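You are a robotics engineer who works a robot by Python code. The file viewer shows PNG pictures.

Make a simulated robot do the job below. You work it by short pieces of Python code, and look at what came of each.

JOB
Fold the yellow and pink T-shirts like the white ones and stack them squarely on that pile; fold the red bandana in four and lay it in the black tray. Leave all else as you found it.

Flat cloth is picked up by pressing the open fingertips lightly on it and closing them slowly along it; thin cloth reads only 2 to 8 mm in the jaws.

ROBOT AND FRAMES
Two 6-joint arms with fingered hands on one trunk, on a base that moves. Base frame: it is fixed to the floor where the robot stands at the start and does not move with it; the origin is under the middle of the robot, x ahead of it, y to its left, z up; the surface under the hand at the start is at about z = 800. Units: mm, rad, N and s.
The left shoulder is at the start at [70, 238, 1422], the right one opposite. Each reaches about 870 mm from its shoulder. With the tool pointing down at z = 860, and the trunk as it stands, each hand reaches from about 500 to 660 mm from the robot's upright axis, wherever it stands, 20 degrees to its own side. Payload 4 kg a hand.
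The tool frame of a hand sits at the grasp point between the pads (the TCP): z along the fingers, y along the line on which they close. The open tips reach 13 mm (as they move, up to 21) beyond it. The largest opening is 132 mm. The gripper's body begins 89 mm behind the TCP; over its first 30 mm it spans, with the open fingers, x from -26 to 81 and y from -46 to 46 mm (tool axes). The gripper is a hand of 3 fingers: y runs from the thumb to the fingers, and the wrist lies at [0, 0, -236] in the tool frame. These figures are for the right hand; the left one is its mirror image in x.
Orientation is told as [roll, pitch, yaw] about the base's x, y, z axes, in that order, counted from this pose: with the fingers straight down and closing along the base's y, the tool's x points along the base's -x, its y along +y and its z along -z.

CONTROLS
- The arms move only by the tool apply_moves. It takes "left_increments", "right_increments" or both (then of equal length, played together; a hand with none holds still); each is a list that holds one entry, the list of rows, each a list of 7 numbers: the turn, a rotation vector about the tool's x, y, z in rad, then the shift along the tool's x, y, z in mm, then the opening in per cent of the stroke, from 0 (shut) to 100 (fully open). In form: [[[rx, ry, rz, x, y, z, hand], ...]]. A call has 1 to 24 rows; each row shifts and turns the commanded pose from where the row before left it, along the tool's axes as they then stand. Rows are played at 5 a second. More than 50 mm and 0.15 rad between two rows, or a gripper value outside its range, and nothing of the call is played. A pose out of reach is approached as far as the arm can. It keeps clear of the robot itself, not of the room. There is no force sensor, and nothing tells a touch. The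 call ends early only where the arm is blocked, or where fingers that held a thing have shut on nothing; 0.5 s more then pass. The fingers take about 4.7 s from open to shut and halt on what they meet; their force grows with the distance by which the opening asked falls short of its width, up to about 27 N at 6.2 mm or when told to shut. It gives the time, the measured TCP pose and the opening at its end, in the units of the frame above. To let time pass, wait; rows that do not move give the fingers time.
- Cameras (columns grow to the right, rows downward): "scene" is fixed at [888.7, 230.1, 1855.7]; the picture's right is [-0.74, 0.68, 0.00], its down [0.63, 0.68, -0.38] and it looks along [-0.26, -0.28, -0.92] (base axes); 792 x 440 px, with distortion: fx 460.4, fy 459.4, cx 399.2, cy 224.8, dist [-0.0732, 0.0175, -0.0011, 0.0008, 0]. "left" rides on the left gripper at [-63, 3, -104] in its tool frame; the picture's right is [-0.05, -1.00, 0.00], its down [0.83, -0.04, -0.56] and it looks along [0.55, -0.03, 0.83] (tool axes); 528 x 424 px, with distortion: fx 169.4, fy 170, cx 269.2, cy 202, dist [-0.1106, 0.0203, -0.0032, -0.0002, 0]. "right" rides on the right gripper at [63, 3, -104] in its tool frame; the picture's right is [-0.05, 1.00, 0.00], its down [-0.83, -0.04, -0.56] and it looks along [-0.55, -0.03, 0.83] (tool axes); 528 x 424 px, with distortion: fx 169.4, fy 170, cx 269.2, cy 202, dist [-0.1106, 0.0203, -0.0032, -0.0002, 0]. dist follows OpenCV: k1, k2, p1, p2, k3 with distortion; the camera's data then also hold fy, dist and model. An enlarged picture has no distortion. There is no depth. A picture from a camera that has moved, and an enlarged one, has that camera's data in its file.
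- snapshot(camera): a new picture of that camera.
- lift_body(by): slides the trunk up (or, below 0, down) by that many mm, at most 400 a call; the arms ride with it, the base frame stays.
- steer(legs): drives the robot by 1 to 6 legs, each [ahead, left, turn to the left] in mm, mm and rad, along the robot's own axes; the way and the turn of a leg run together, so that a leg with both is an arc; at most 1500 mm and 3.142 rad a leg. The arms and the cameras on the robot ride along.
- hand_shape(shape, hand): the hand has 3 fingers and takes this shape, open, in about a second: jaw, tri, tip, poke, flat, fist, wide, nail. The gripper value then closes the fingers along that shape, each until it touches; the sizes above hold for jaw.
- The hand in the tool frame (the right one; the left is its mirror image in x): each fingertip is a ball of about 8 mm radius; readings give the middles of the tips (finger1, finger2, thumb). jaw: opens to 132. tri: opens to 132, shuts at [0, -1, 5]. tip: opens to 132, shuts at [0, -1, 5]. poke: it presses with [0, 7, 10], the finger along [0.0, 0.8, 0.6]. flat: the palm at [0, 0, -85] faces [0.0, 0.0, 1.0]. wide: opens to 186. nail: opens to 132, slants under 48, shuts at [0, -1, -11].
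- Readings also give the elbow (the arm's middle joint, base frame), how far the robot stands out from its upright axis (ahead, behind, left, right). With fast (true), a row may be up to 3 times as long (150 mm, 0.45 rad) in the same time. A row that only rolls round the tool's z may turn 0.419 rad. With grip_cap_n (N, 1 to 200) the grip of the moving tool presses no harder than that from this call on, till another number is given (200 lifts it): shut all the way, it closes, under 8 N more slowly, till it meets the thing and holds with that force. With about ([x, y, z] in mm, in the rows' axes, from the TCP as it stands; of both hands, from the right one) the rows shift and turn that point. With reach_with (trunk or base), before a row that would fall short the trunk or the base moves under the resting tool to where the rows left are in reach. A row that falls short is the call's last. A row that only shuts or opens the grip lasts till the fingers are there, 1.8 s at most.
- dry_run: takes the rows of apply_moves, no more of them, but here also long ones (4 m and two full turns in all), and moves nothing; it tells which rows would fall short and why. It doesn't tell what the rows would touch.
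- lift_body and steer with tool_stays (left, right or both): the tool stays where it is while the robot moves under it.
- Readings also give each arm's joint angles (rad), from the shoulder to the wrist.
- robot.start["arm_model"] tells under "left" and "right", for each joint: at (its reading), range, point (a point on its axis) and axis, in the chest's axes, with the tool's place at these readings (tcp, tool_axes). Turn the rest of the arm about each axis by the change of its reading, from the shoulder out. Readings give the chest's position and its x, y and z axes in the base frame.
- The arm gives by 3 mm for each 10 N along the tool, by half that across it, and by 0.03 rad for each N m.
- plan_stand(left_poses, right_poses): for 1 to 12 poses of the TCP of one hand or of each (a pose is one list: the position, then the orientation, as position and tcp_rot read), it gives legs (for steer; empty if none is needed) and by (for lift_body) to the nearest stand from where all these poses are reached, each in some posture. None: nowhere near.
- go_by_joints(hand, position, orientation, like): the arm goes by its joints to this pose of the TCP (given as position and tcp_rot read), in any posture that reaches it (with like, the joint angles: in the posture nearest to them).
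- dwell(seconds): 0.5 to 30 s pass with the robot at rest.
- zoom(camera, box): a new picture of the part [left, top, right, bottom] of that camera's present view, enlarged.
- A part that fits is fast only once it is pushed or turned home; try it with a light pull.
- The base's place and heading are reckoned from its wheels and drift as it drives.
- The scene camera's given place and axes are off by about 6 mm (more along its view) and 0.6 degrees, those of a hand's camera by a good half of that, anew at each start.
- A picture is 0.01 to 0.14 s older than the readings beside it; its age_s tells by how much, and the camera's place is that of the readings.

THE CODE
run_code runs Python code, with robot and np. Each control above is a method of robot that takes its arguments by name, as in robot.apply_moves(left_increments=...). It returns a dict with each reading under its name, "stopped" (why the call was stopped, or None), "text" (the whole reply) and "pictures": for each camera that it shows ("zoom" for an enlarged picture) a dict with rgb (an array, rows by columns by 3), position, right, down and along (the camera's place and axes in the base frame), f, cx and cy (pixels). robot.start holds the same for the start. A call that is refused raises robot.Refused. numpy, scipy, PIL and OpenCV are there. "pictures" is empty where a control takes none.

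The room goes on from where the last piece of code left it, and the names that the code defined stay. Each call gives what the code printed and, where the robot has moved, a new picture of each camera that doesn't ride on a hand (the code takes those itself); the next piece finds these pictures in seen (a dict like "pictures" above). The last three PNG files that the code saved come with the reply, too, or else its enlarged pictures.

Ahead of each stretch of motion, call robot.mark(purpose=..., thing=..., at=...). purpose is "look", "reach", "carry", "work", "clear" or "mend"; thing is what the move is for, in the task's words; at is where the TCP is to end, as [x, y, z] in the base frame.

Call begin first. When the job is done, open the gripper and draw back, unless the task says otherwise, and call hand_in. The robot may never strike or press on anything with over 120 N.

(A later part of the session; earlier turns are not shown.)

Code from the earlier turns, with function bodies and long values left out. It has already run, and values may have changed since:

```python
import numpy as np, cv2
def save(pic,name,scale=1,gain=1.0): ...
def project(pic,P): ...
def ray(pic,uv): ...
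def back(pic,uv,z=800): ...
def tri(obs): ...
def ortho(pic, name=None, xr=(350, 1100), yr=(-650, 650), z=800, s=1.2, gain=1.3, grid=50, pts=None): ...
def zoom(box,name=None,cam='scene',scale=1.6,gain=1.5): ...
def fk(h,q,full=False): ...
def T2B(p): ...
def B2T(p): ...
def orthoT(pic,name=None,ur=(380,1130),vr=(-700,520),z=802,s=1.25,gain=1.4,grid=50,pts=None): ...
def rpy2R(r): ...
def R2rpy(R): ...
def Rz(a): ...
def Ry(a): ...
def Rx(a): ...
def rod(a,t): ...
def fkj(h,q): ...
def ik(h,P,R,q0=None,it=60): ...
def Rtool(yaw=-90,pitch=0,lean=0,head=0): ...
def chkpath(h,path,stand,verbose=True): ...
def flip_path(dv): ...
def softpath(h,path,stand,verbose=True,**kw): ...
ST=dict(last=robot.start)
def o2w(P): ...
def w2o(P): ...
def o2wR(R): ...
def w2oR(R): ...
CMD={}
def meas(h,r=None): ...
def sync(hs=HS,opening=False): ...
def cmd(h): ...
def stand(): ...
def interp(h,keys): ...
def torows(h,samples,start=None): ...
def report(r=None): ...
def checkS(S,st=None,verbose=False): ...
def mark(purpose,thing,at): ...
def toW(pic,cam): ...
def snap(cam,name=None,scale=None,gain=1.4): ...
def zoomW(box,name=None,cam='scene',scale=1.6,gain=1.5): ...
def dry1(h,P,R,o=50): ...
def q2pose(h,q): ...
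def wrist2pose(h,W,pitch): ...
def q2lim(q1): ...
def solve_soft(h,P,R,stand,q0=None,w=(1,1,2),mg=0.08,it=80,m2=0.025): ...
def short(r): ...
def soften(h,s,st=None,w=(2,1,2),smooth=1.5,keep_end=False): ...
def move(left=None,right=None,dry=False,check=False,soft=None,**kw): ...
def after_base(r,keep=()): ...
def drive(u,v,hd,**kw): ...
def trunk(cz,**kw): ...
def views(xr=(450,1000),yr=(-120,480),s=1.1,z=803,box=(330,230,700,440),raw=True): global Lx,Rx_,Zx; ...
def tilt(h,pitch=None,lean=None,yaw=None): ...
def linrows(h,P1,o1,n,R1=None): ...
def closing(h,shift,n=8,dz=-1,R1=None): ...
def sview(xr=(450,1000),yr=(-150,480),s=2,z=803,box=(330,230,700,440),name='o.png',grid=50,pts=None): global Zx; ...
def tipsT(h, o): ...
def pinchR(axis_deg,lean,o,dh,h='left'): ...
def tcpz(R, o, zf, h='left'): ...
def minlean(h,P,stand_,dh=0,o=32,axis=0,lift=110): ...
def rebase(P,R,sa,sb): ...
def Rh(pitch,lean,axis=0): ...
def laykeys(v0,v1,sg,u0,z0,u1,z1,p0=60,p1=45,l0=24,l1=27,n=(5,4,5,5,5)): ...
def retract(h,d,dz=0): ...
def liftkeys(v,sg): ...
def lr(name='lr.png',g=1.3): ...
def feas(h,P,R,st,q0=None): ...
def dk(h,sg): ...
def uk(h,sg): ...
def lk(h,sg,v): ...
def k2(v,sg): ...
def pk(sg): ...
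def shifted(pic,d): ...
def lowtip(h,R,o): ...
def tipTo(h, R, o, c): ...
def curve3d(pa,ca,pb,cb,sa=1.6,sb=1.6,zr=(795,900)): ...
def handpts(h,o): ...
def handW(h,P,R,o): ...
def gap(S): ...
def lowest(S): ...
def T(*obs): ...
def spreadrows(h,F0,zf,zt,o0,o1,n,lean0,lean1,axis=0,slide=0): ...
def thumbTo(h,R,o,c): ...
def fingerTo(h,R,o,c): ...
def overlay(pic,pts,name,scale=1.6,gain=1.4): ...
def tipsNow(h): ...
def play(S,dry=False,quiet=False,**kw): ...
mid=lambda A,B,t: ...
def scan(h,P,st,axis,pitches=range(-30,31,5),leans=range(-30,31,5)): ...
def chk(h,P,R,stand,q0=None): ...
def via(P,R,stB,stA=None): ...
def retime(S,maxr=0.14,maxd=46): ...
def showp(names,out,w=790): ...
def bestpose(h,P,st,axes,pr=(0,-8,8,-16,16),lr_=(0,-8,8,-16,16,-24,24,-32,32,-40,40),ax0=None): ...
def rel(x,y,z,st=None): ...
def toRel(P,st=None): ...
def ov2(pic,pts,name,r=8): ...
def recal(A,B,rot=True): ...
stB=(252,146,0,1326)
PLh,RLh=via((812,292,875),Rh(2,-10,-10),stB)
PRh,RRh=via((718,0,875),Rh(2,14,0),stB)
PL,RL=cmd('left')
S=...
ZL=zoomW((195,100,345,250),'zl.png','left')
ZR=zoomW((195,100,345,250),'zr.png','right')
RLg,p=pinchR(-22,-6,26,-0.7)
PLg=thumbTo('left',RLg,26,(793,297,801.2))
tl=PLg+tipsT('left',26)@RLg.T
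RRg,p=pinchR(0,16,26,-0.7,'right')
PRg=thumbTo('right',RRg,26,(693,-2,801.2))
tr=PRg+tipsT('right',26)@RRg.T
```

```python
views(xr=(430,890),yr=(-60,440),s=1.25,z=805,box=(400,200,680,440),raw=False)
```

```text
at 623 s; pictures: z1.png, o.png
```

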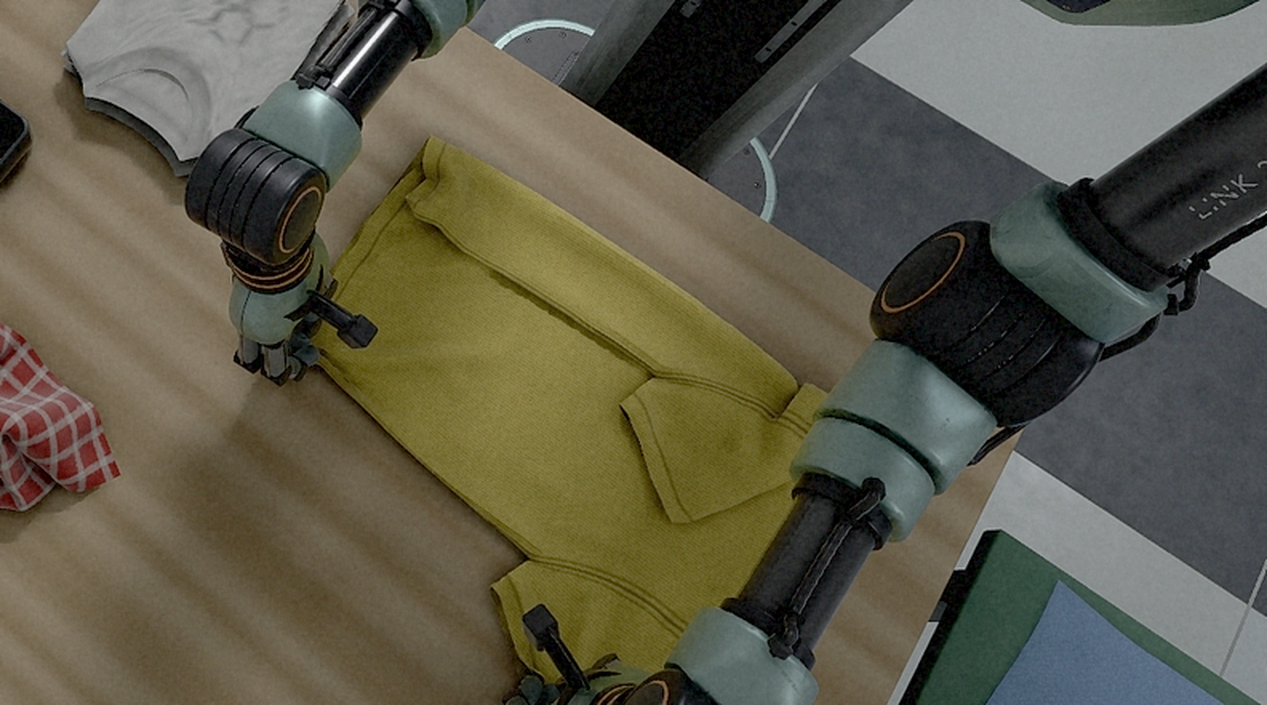

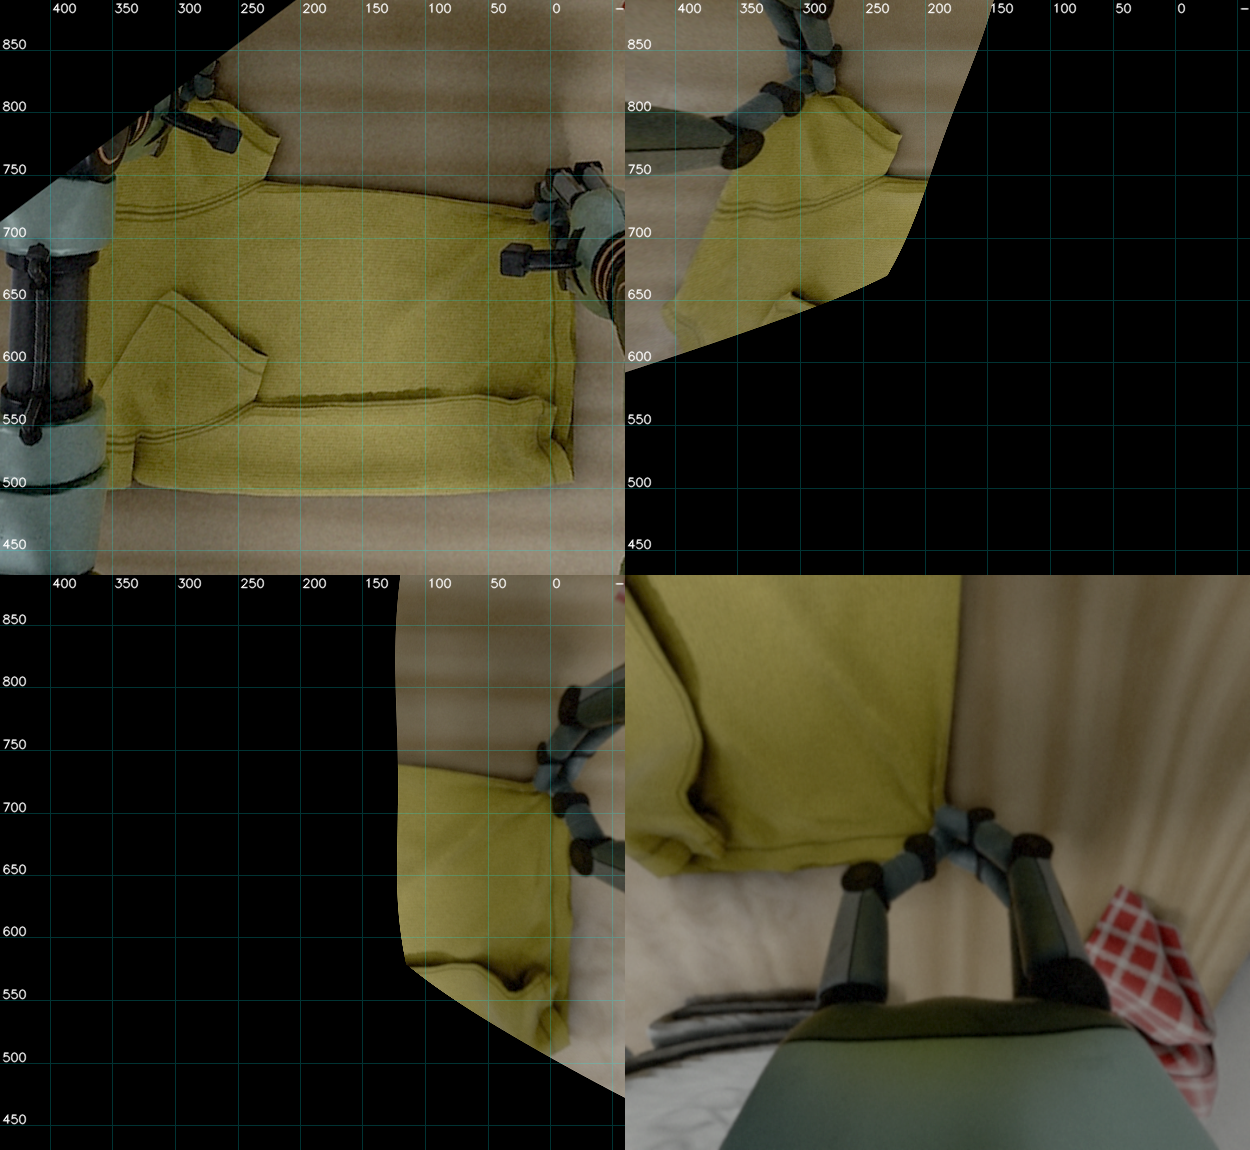

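```python
kl=[(3,(811,287,858),Rh(2,-8,-18),0),(4,(764,288,918),Rh(8,-12,-10),0),(5,(672,289,950),Rh(22,-18,-2),0)]
kr=[(3,(716,-3,831),Rh(6,16,0),0),(4,(698,-3,852),Rh(12,16,0),0),(5,(661,-3,863),Rh(24,16,0),0)]
S=move(left=kl,right=kr,soft=True,check=True); print([int(np.linalg.norm(a[0]-b[0])) for a,b in zip(S['left'],S['right'])])
mark('work','yellow T-shirt, second side',(520,289,830))
play(S)
drive(125,146,0,tool_stays='both')
Zx=zoomW((400,200,680,440),'z2.png')
kl=[(5,(582,289,914),Rh(38,-18,4),0),(4,(538,289,866),Rh(50,-18,8),0),(4,(522,289,834),Rh(56,-18,10),0)]
kr=[(5,(624,-3,853),Rh(38,16,0),0),(4,(607,-3,838),Rh(50,16,0),0),(4,(599,-3,828),Rh(56,16,0),0)]
S=move(left=kl,right=kr,soft=True,check=True); print(lowest(S)); play(S)
views(xr=(430,890),yr=(-60,440),s=1.25,z=807,box=(400,200,680,440),raw=False)
```

```text
left rows 12 max step 23.6 0.065 max dq 0.14 margin (np.float64(0.03), 5, [0.34, -0.13, 0.0, 1.64, 0.11, -1.9, -0.14])
right rows 12 max step 9.4 0.051 max dq 0.07 margin (np.float64(0.03), 11, [-0.31, -0.13, 0.0, 2.15, 0.19, -1.45, -0.11])
[305, 305, 306, 306, 306, 305, 305, 305, 304, 304, 304, 304]
l [673.1 289.2 949.9] err [ 1.1  0.2 -0.1] rot [-0.  0.  0.] open 4.3 tips [[-11.5, 4.4, 2.8], [12.0, 4.8, 2.8], [-0.4, -3.9, 0.1]]
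r [661.9  -3.  862.8] err [ 0.9 -0.  -0.2] rot [0.   0.01 0.  ] open 1.1 tips [[11.8, 2.8, 2.8], [-11.9, 8.2, 4.2], [0.2, -3.0, 1.5]]
stand [ 256.8  148.2   -0.1 1326. ] t 625.7 stopped None
l [672.3 288.6 949.7] err [0. 0. 0.] rot [0. 0. 0.] open 4.3 tips [[-11.5, 4.4, 2.8], [12.0, 4.8, 2.8], [-0.4, -3.9, 0.1]]
r [661.4  -4.1 862.1] err [0. 0. 0.] rot [0. 0. 0.] open 1.1 tips [[11.8, 2.8, 2.8], [-11.9, 8.2, 4.2], [0.2, -3.0, 1.5]]
stand [ 122.7  148.6    0.3 1326. ] t 629.1 stopped None
left rows 13 max step 23.1 0.07 max dq 0.15 margin (np.float64(0.03), 7, [-0.52, -0.13, 0.0, 2.15, 0.41, -0.85, -0.32])
right rows 13 max step 9.3 0.06 max dq 0.1 margin (np.float64(0.08), 8, [-0.33, -0.08, 0.0, 1.9, 0.37, -0.75, -0.35])
{'left': [929, 922, 914, 905, 895, 884, 871, 858, 847, 836, 825, 816, 811], 'right': [844, 842, 840, 837, 834, 831, 826, 822, 818, 815, 811, 808, 806]}
l [521.9 288.3 834.4] err [-0.1 -0.7  0.4] rot [-0.  0.  0.] open 3.8 tips [[-11.3, 2.5, 3.2], [12.0, 4.8, 2.8], [0.1, -2.8, -0.5]]
r [599.   -3.1 828. ] err [ 0.  -0.1  0. ] rot [-0.  0.  0.] open 1.1 tips [[11.8, 2.8, 2.8], [-11.9, 8.2, 4.2], [0.2, -3.0, 1.5]]
stand [ 122.9  148.5    0.4 1326. ] t 633.0 stopped None
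at 633 s; pictures: scene, z2.png, z1.png, o.png
```

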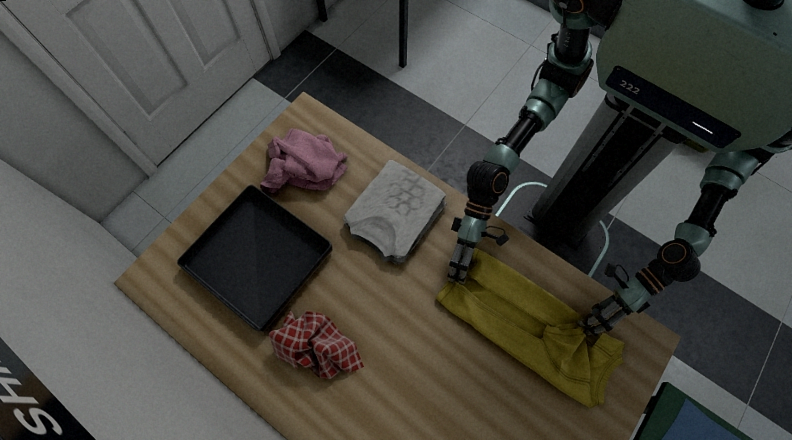

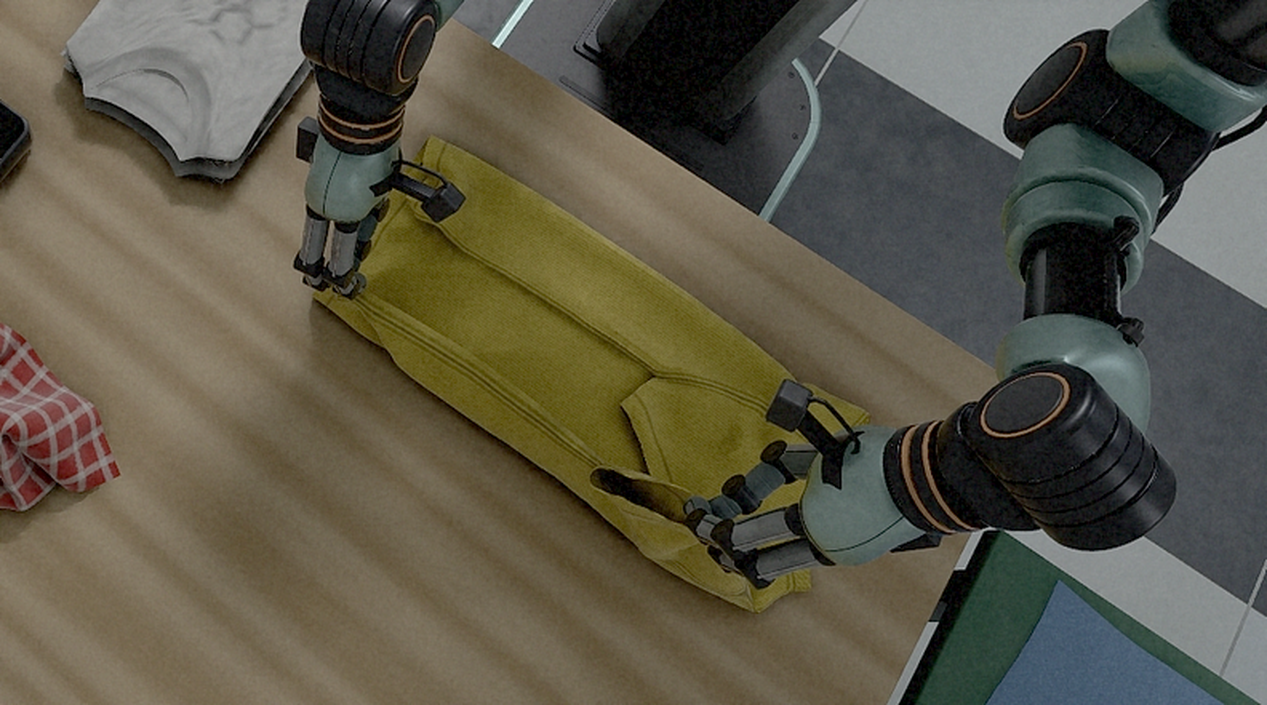

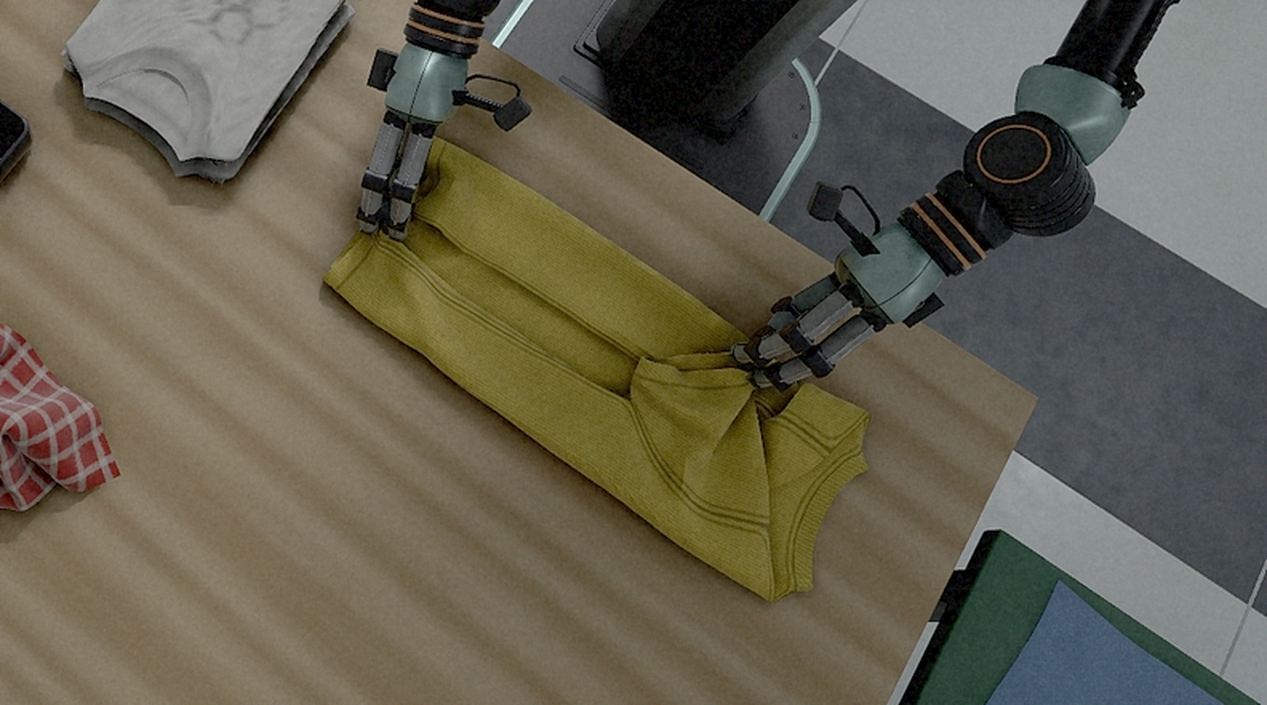

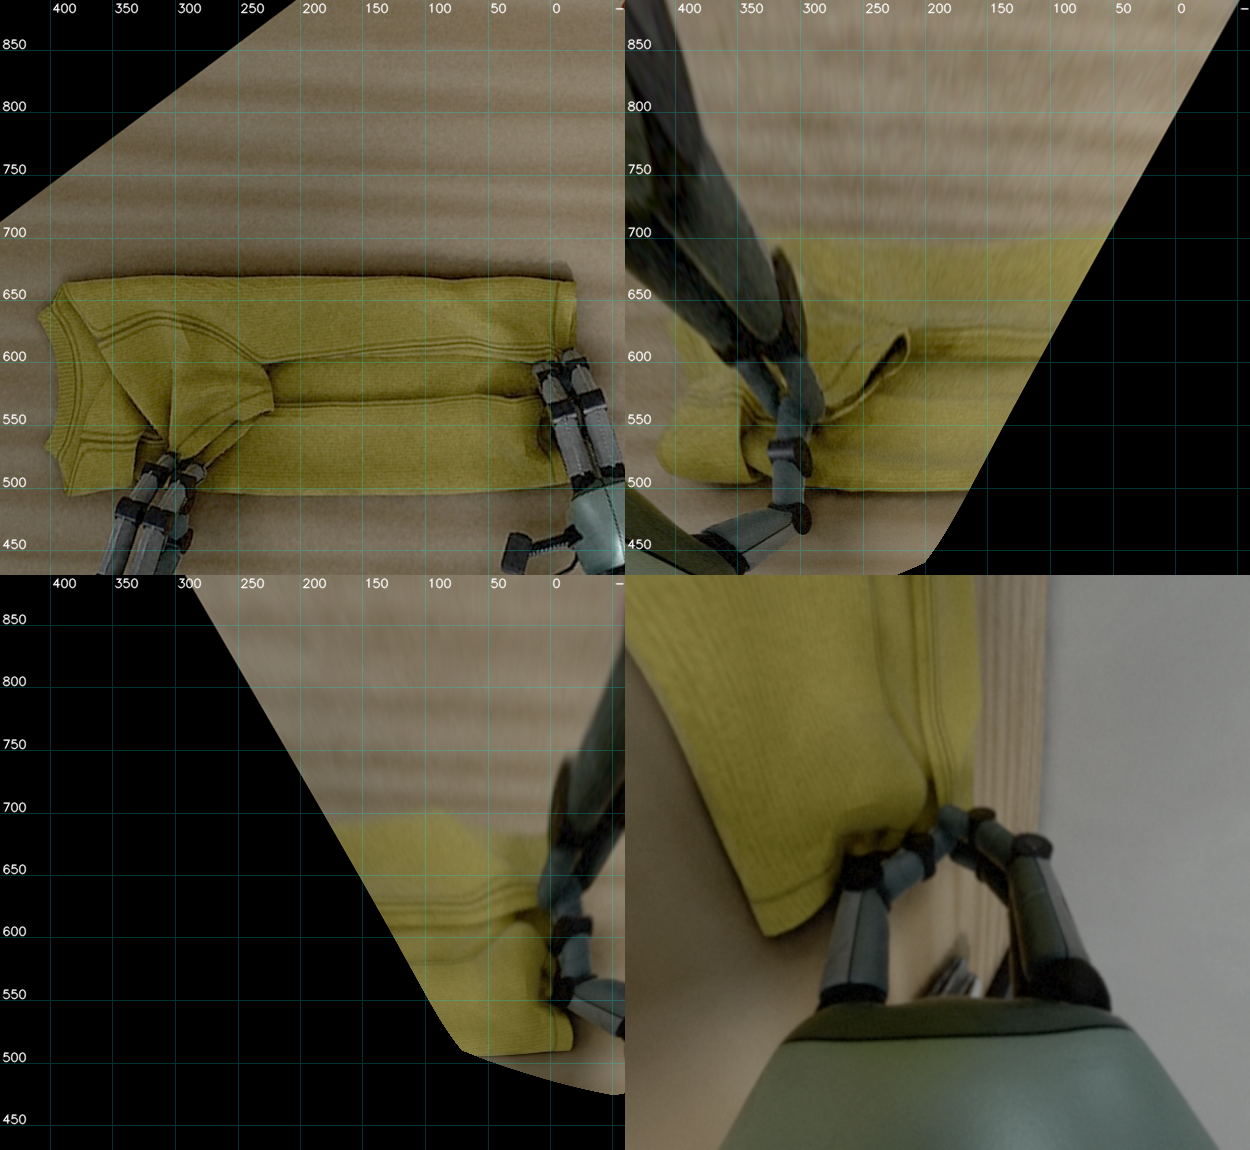

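```python
PL,RL=cmd('left'); PR,RR=cmd('right')
kl=[(2,PL+[-4,0,-3],None,0),(4,PL+[-10,0,4],None,17),(3,PL+[-30,2,20],None,20),(6,(505,300,905),Rh(20,-12,20),20)]
kr=[(2,PR+[-6,0,0],None,0),(4,PR+[-12,0,8],None,17),(3,PR+[-28,-3,28],None,20),(6,(560,-10,905),Rh(30,16,0),20)]
S=move(left=kl,right=kr,soft=True,check=True); print(lowest(S))
mark('clear','yellow T-shirt, second side',kl[-1][1])
play(S)
views(xr=(430,760),yr=(-60,440),s=1.25,z=807,box=(420,220,660,430),raw=False)
```

```text
left rows 15 max step 11.2 0.161 max dq 0.25 margin (np.float64(0.0), 13, [-0.43, -0.16, 0.0, 2.33, 0.2, -1.43, 0.14])
right rows 15 max step 10.3 0.106 max dq 0.2 margin (np.float64(0.08), 13, [-0.29, -0.08, 0.0, 2.21, 0.23, -1.37, -0.1])
{'left': [809, 808, 808, 808, 809, 810, 814, 819, 825, 834, 845, 858, 870, 880, 886], 'right': [806, 806, 806, 807, 808, 809, 814, 820, 828, 836, 847, 858, 868, 877, 882]}
l [505.6 299.8 905. ] err [ 0.6 -0.2  0. ] rot [ 0. -0.  0.] open 24.3 tips [[-12.3, 20.8, 5.5], [11.7, 20.4, 4.7], [0.1, -21.7, 3.8]]
r [560.8  -9.3 905.1] err [0.8 0.7 0.1] rot [ 0. -0. -0.] open 25.4 tips [[12.6, 21.1, 4.8], [-12.3, 21.2, 4.4], [0.1, -21.3, 3.3]]
stand [ 122.9  148.5    0.3 1326. ] t 637.4 stopped None
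at 637 s; pictures: scene, z1.png, o.png
```

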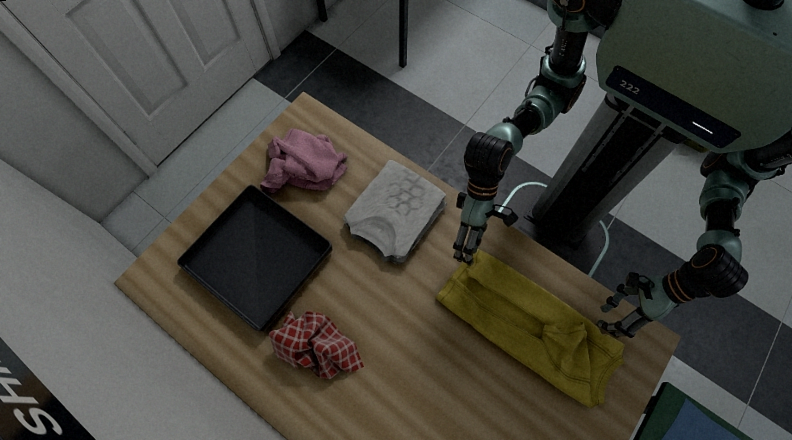

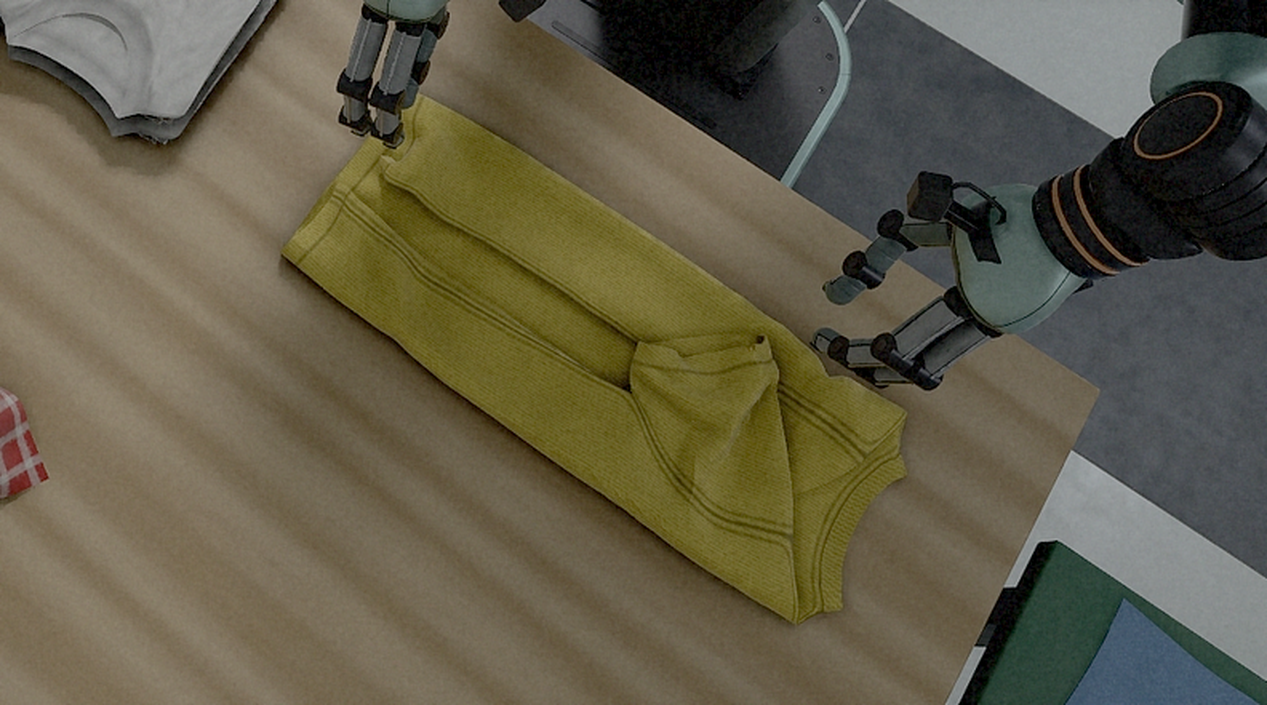

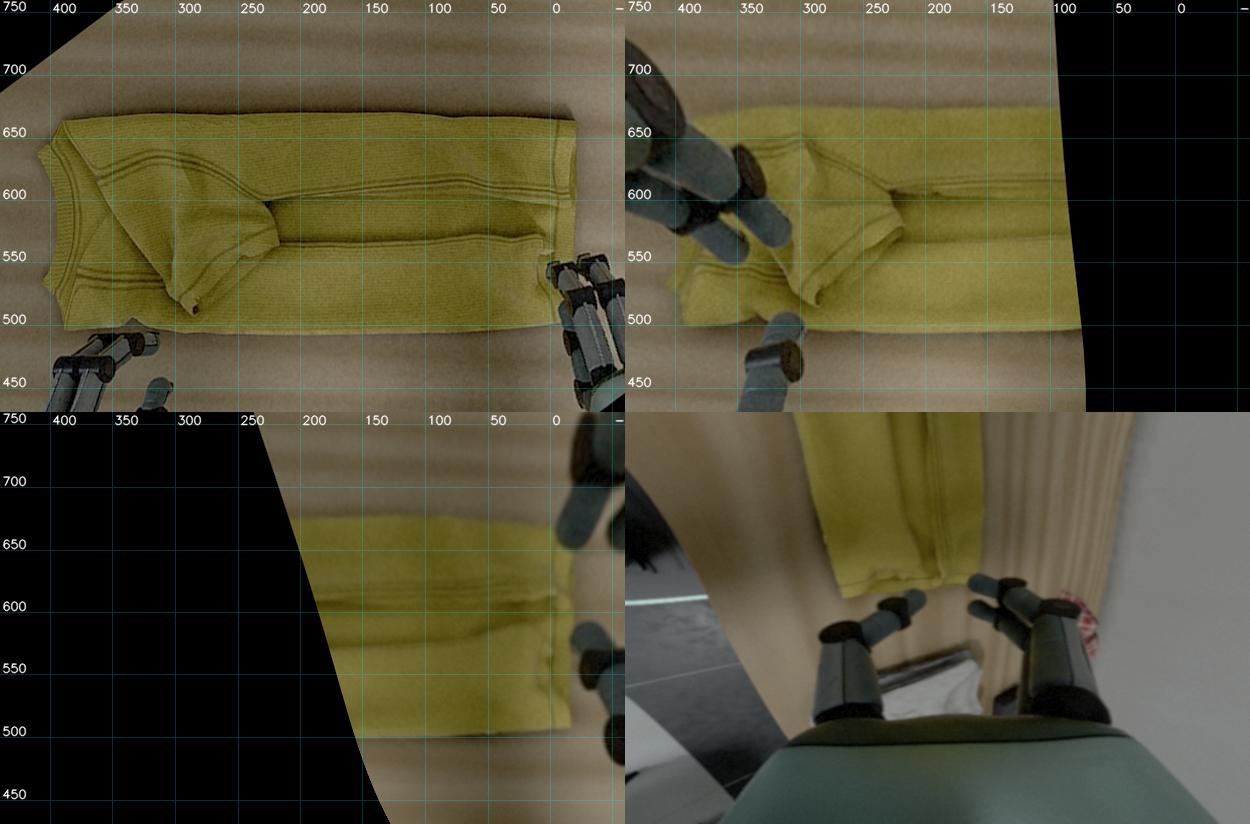

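```python
mark('reach','yellow T-shirt strip',(584,195,880))
r=robot.hand_shape(shape='wide',hand='left'); ST['last']=r; sync(('left',),opening=True); CMD['left'][2]=100; report()
TW=np.array(r['left_fingertips']); print(TW)
stB=(88,150,-20,1326)
for ax in (90,45,0):
    print(ax,feas('left',(584,195,800),Rh(1,0,ax),stB),np.round(chk('left',np.array([584,195,800.]),Rh(1,0,ax),stB)[0],2))
PLh,RLh=via((584,195,862),Rh(1,0,90),stB); PRh,RRh=via((430,-75,905),Rh(55,36,0),(0,0,0,1326))
S=move(left=[(12,PLh,RLh,100)],right=[(12,PRh,RRh,30)],soft=True,check=True); print(PLh,PRh,gap(S))
```

```text
l [505.6 299.7 905.1] err [0. 0. 0.] rot [0. 0. 0.] open 152.6 tips [[-11.7, 99.6, -10.0], [12.2, 100.2, -10.7], [-0.3, -96.9, -9.7]]
r [560.9  -9.4 905. ] err [0.9 0.6 0. ] rot [ 0.   -0.01 -0.  ] open 25.4 tips [[12.6, 21.1, 4.8], [-12.3, 21.2, 4.4], [0.1, -21.3, 3.3]]
stand [ 122.9  148.5    0.4 1326. ] t 638.3 stopped None
[[-11.7  99.6 -10. ]
 [ 12.2 100.2 -10.7]
 [ -0.3 -96.9  -9.7]]
90 True [ 0.12 -0.09  0.    1.62 -0.1  -1.74  1.91]
45 True [ 0.11 -0.09  0.    1.63 -0.1  -1.73  1.13]
0 True [ 0.1  -0.08  0.    1.64 -0.09 -1.73  0.34]
left rows 12 max step 11.2 0.21 max dq 0.19 margin (np.float64(0.0), 6, [-0.1, -0.16, 0.0, 2.09, -0.06, -1.74, 1.26])
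right rows 12 max step 9.5 0.062 max dq 0.07 margin (np.float64(0.03), 11, [-0.45, -0.13, 0.0, 2.08, 0.79, -0.93, -0.69])
[572.25 363.33 862.  ] [553.4   76.28 905.  ] [216, 217, 221, 224, 213, 205, 200, 189, 184, 183, 184, 185]
at 638 s; pictures: scene
```

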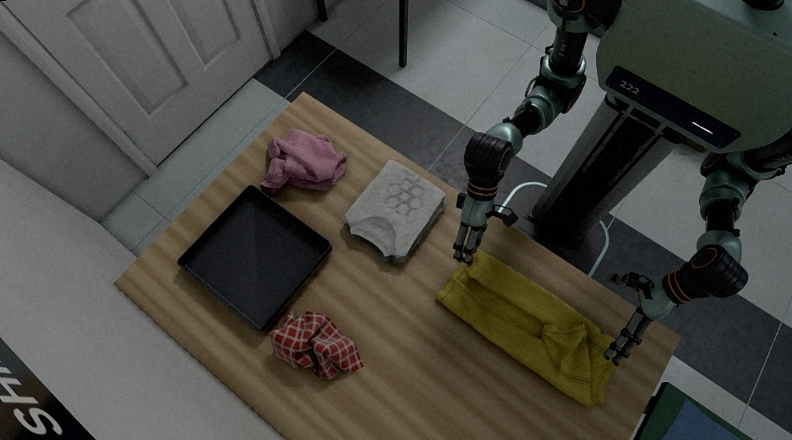

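```python
play(S); drive(*stB[:3])
print(np.array(ST['last']['left_fingertips']), tipsNow('left').round())
views(xr=(430,760),yr=(-60,440),s=1.25,z=807,box=(420,220,660,430))
```

```text
l [572.5 362.4 861.9] err [ 0.3 -0.9 -0.1] rot [-0.  0. -0.] open 185.0 tips [[-12.3, 101.3, -12.5], [12.0, 102.4, -12.1], [0.8, -101.4, -15.3]]
r [553.6  76.7 905.2] err [0.3 0.5 0.2] rot [-0.  0. -0.] open 37.5 tips [[12.3, 27.1, 4.0], [-11.9, 26.8, 6.4], [-0.6, -28.8, 4.3]]
stand [ 122.9  148.5    0.3 1326. ] t 641.9 stopped None
l [586.5 196.6 861.5] err [0. 0. 0.] rot [0. 0. 0.] open 185.0 tips [[-12.3, 101.3, -12.5], [12.0, 102.4, -12.1], [0.8, -101.4, -15.3]]
r [470.6 -65.8 904.7] err [0. 0. 0.] rot [0. 0. 0.] open 37.5 tips [[12.3, 27.1, 4.0], [-11.9, 26.8, 6.4], [-0.6, -28.8, 4.3]]
stand [  90.   144.7  -20.3 1326. ] t 643.5 stopped None
[[ -12.3  101.3  -12.5]
 [  12.   102.4  -12.1]
 [   0.8 -101.4  -15.3]] [[599. 298. 876.]
 [574. 299. 875.]
 [585.  95. 875.]]
at 644 s; pictures: scene, l.png, z1.png, o.png
```

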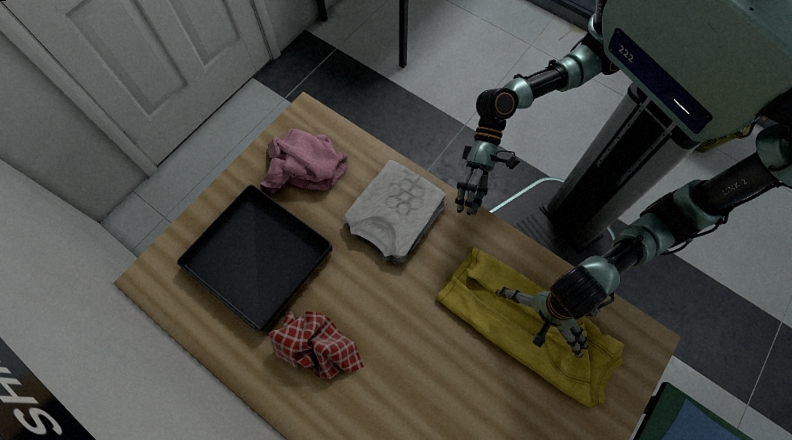

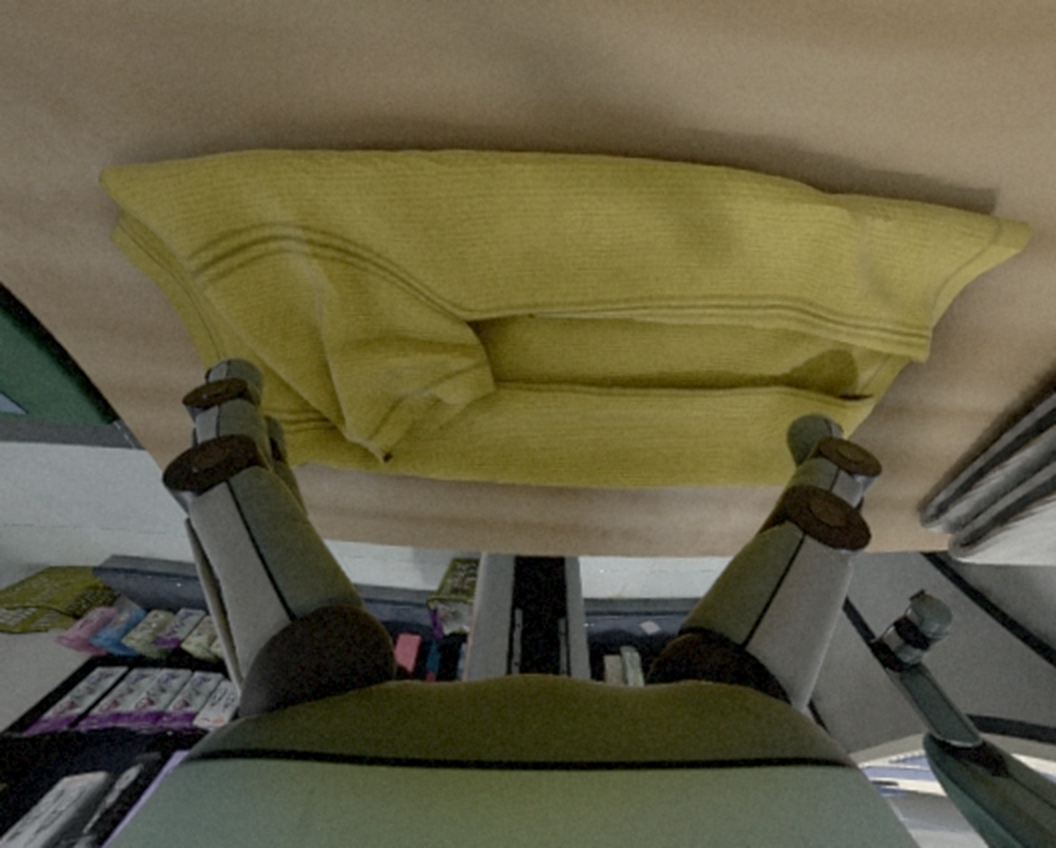

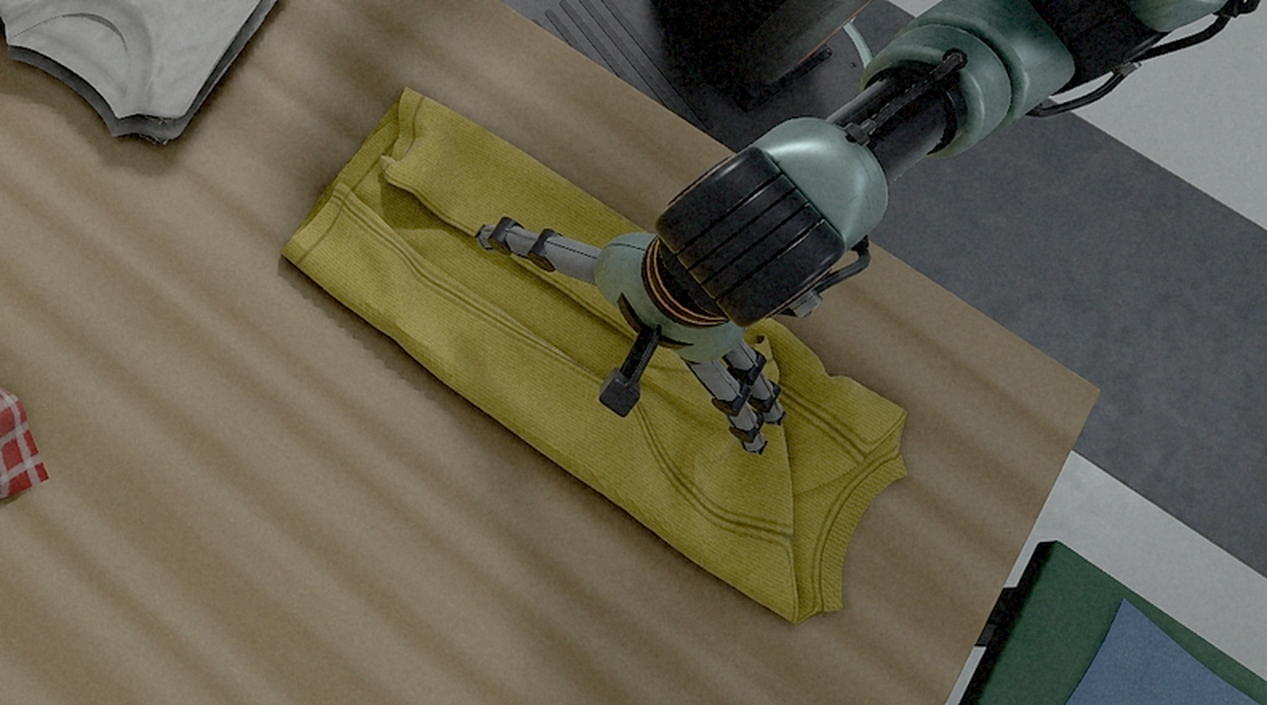

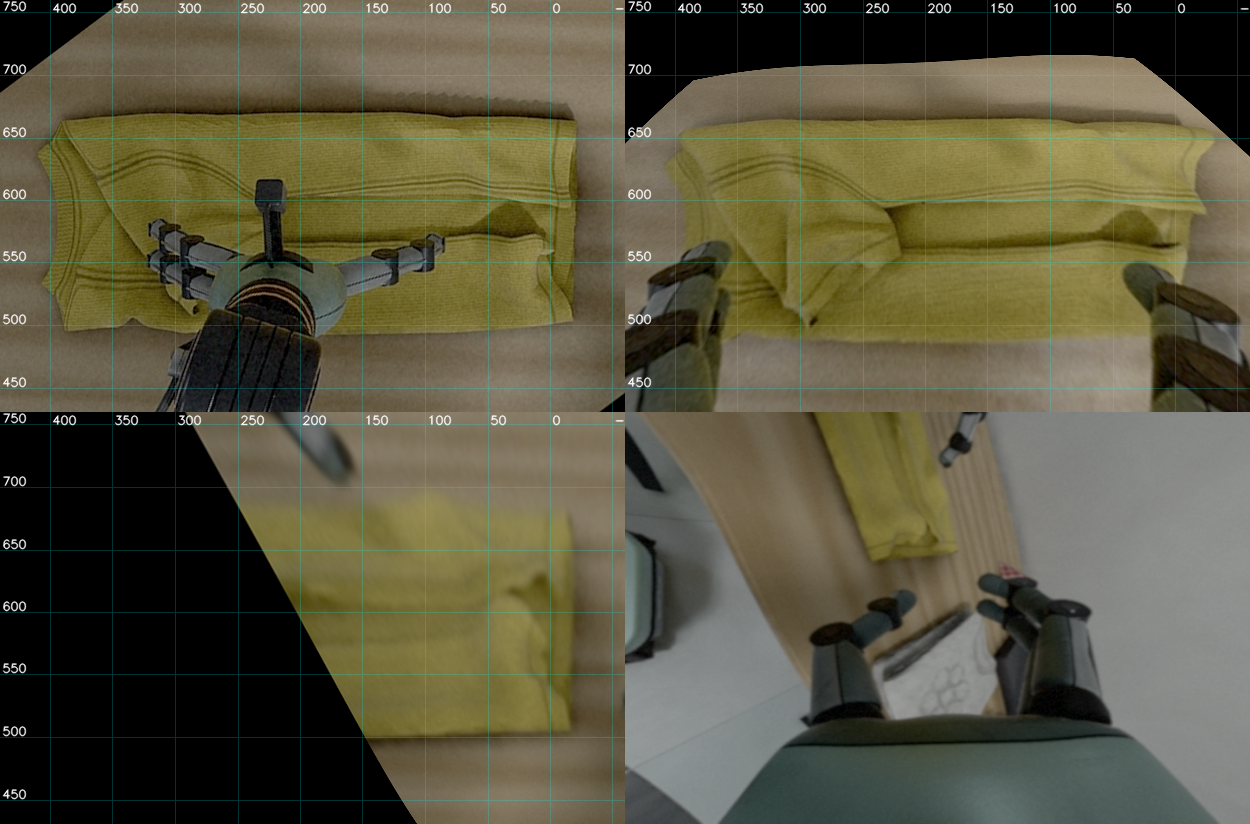

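```python
TW=np.array(ST['last']['left_fingertips'])
R0=Rh(2.1,0,90); z=(TW@R0.T)[:,2]; P0=np.array([582,196,801+8-z[2]]); print(P0,(P0[2]+z-8).round(1))
mark('work','yellow T-shirt strip, turn',P0)
move(left=[(3,P0+[0,0,24],R0,100),(4,P0,R0,None)])
print((tipsNow('left')-[0,0,8]).round(1))
S=move(left=[(6,P0,Rh(2.1,0,60),None)],check=True); play(S)
views(xr=(330,840),yr=(-60,440),s=1.25,z=807,box=(400,200,680,440),raw=False)
```

```text
[582.   196.   797.43] [805.6 805.3 801. ]
left rows 7 max step 16.4 0.016 max dq 0.05 margin (np.float64(0.07), 1, [0.11, -0.09, 0.0, 1.74, -0.12, -1.85, 1.9])
l [581.4 196.2 798.3] err [-0.6  0.2  0.9] rot [ 0. -0. -0.] open 185.0 tips [[-12.0, 101.7, -12.5], [12.1, 103.0, -12.4], [0.8, -101.4, -15.3]]
r [469.8 -65.6 905.1] err [-0.8  0.2  0.4] rot [ 0. -0.  0.] open 37.5 tips [[12.3, 27.1, 4.0], [-11.9, 26.8, 6.4], [-0.6, -28.8, 4.3]]
stand [  89.9  144.6  -20.1 1326.1] t 645.4 stopped None
[[593.5 297.3 806.6]
 [569.4 298.7 806.5]
 [580.4  94.3 801.8]]
left rows 6 max step 0.0 0.114 max dq 0.11 margin (np.float64(0.07), 1, [0.1, -0.09, 0.0, 1.64, -0.12, -1.74, 1.76])
l [581.6 196.6 798. ] err [-0.4  0.6  0.6] rot [0. 0. 0.] open 185.5 tips [[-11.9, 100.9, -12.2], [11.6, 105.7, -14.7], [-1.1, -103.0, -16.6]]
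r [470.2 -65.6 905. ] err [-0.5  0.2  0.3] rot [ 0. -0.  0.] open 37.5 tips [[12.3, 27.1, 4.0], [-11.9, 26.8, 6.4], [-0.6, -28.8, 4.3]]
stand [  89.9  144.6  -20.1 1326. ] t 647.1 stopped None
at 647 s; pictures: scene, z1.png, o.png
```

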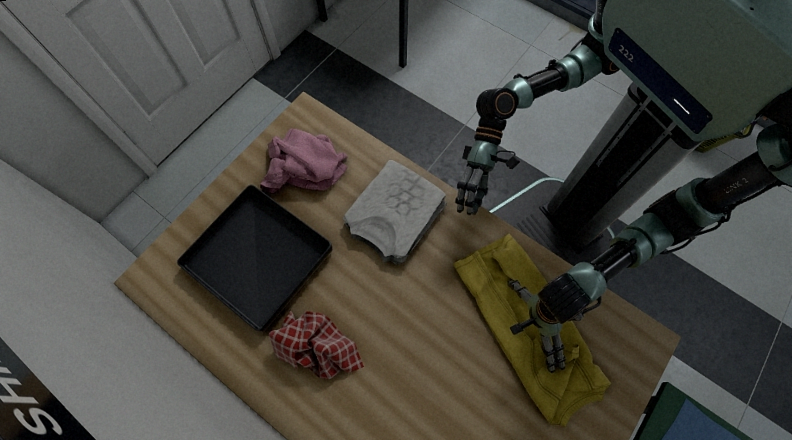

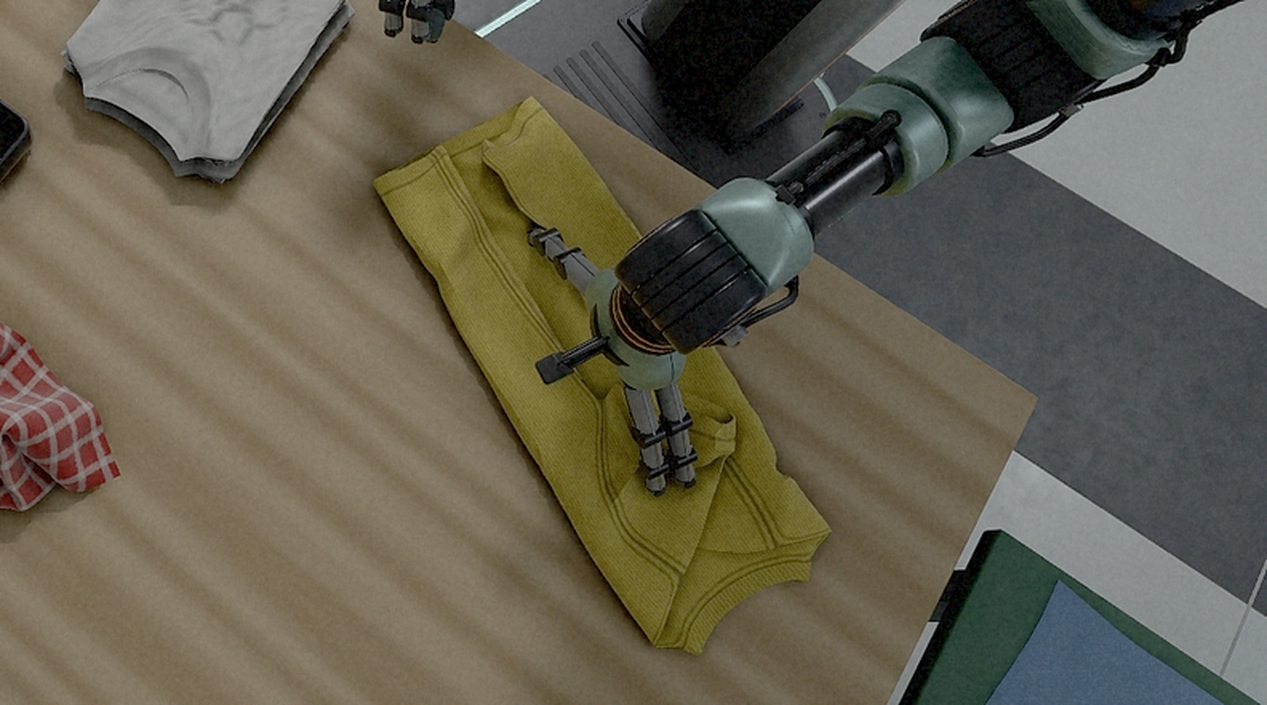

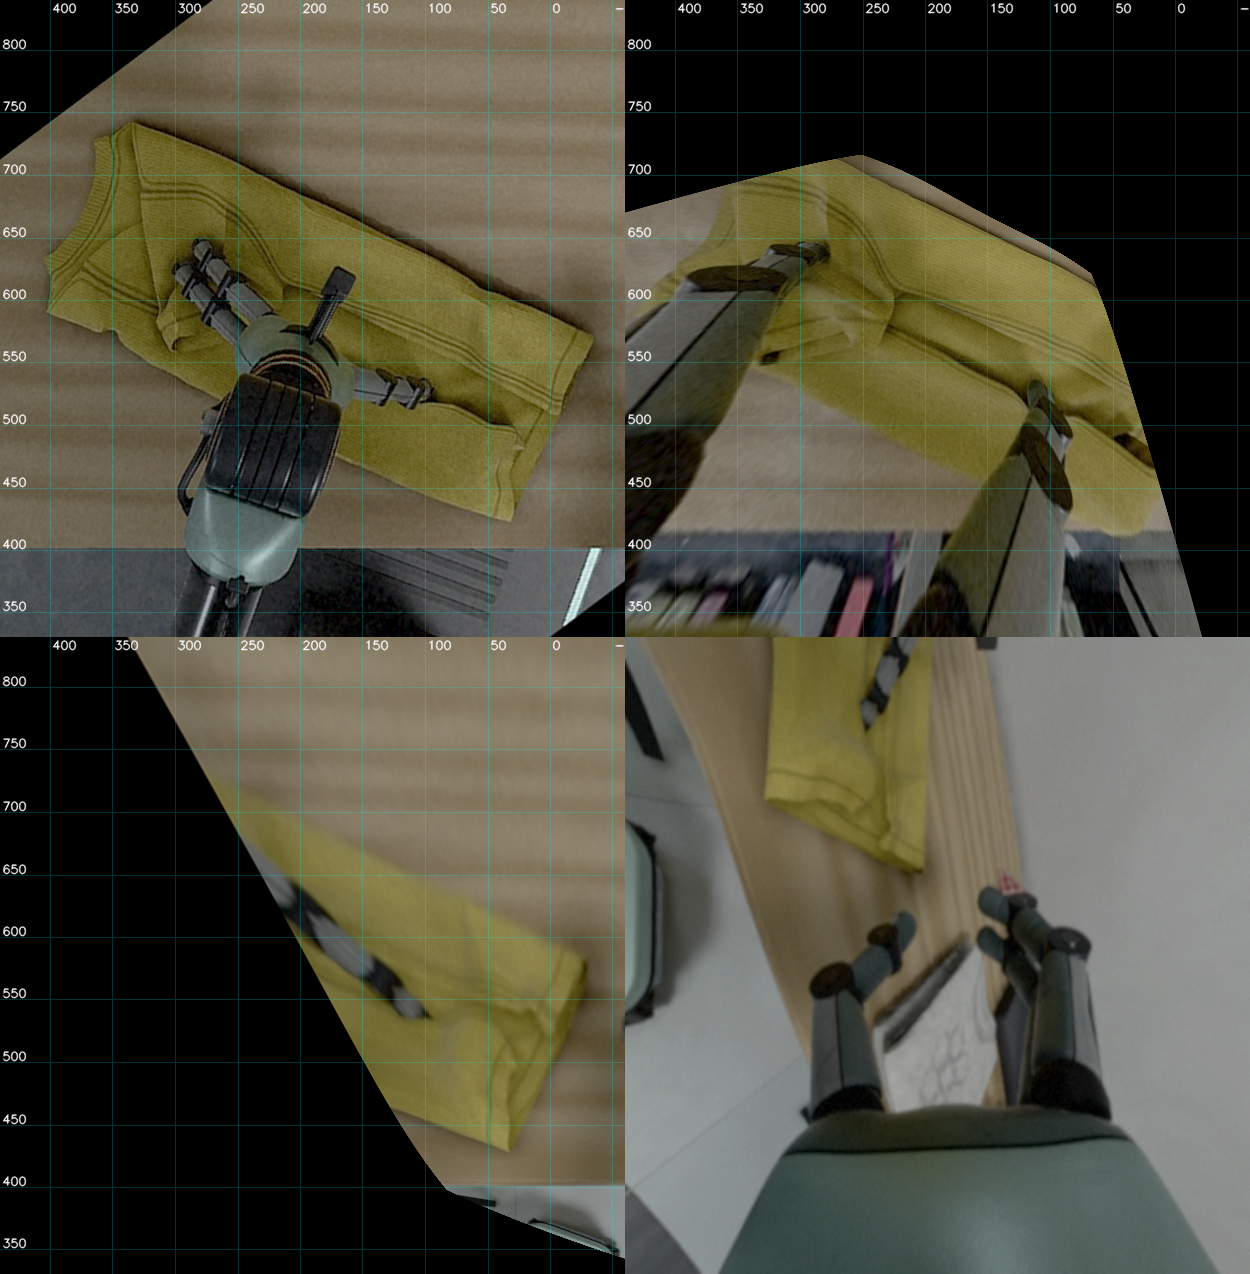

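```python
S=move(left=[(5,P0+[16,0,-0.3],Rh(2.1,0,32),None),(5,P0+[18,0,-0.3],Rh(2.1,0,4),None),(4,P0+[2,0,-0.3],Rh(2.1,0,-5),None)],check=True); play(S)
views(xr=(330,840),yr=(-60,440),s=1.25,z=807,box=(400,200,680,440),raw=False)
```

```text
left rows 14 max step 5.4 0.116 max dq 0.11 margin (np.float64(0.08), 0, [0.09, -0.08, 0.0, 1.64, -0.12, -1.73, 1.33])
l [584.  196.5 798.4] err [0.  0.5 1.3] rot [-0. -0.  0.] open 184.4 tips [[-11.9, 100.9, -12.2], [11.5, 100.9, -11.7], [0.8, -101.8, -15.7]]
r [469.9 -65.6 905. ] err [-0.7  0.2  0.3] rot [0. 0. 0.] open 37.5 tips [[12.3, 27.1, 4.0], [-11.9, 26.8, 6.4], [-0.6, -28.8, 4.3]]
stand [  89.9  144.6  -20.1 1326. ] t 650.5 stopped None
at 651 s; pictures: scene, z1.png, o.png
```

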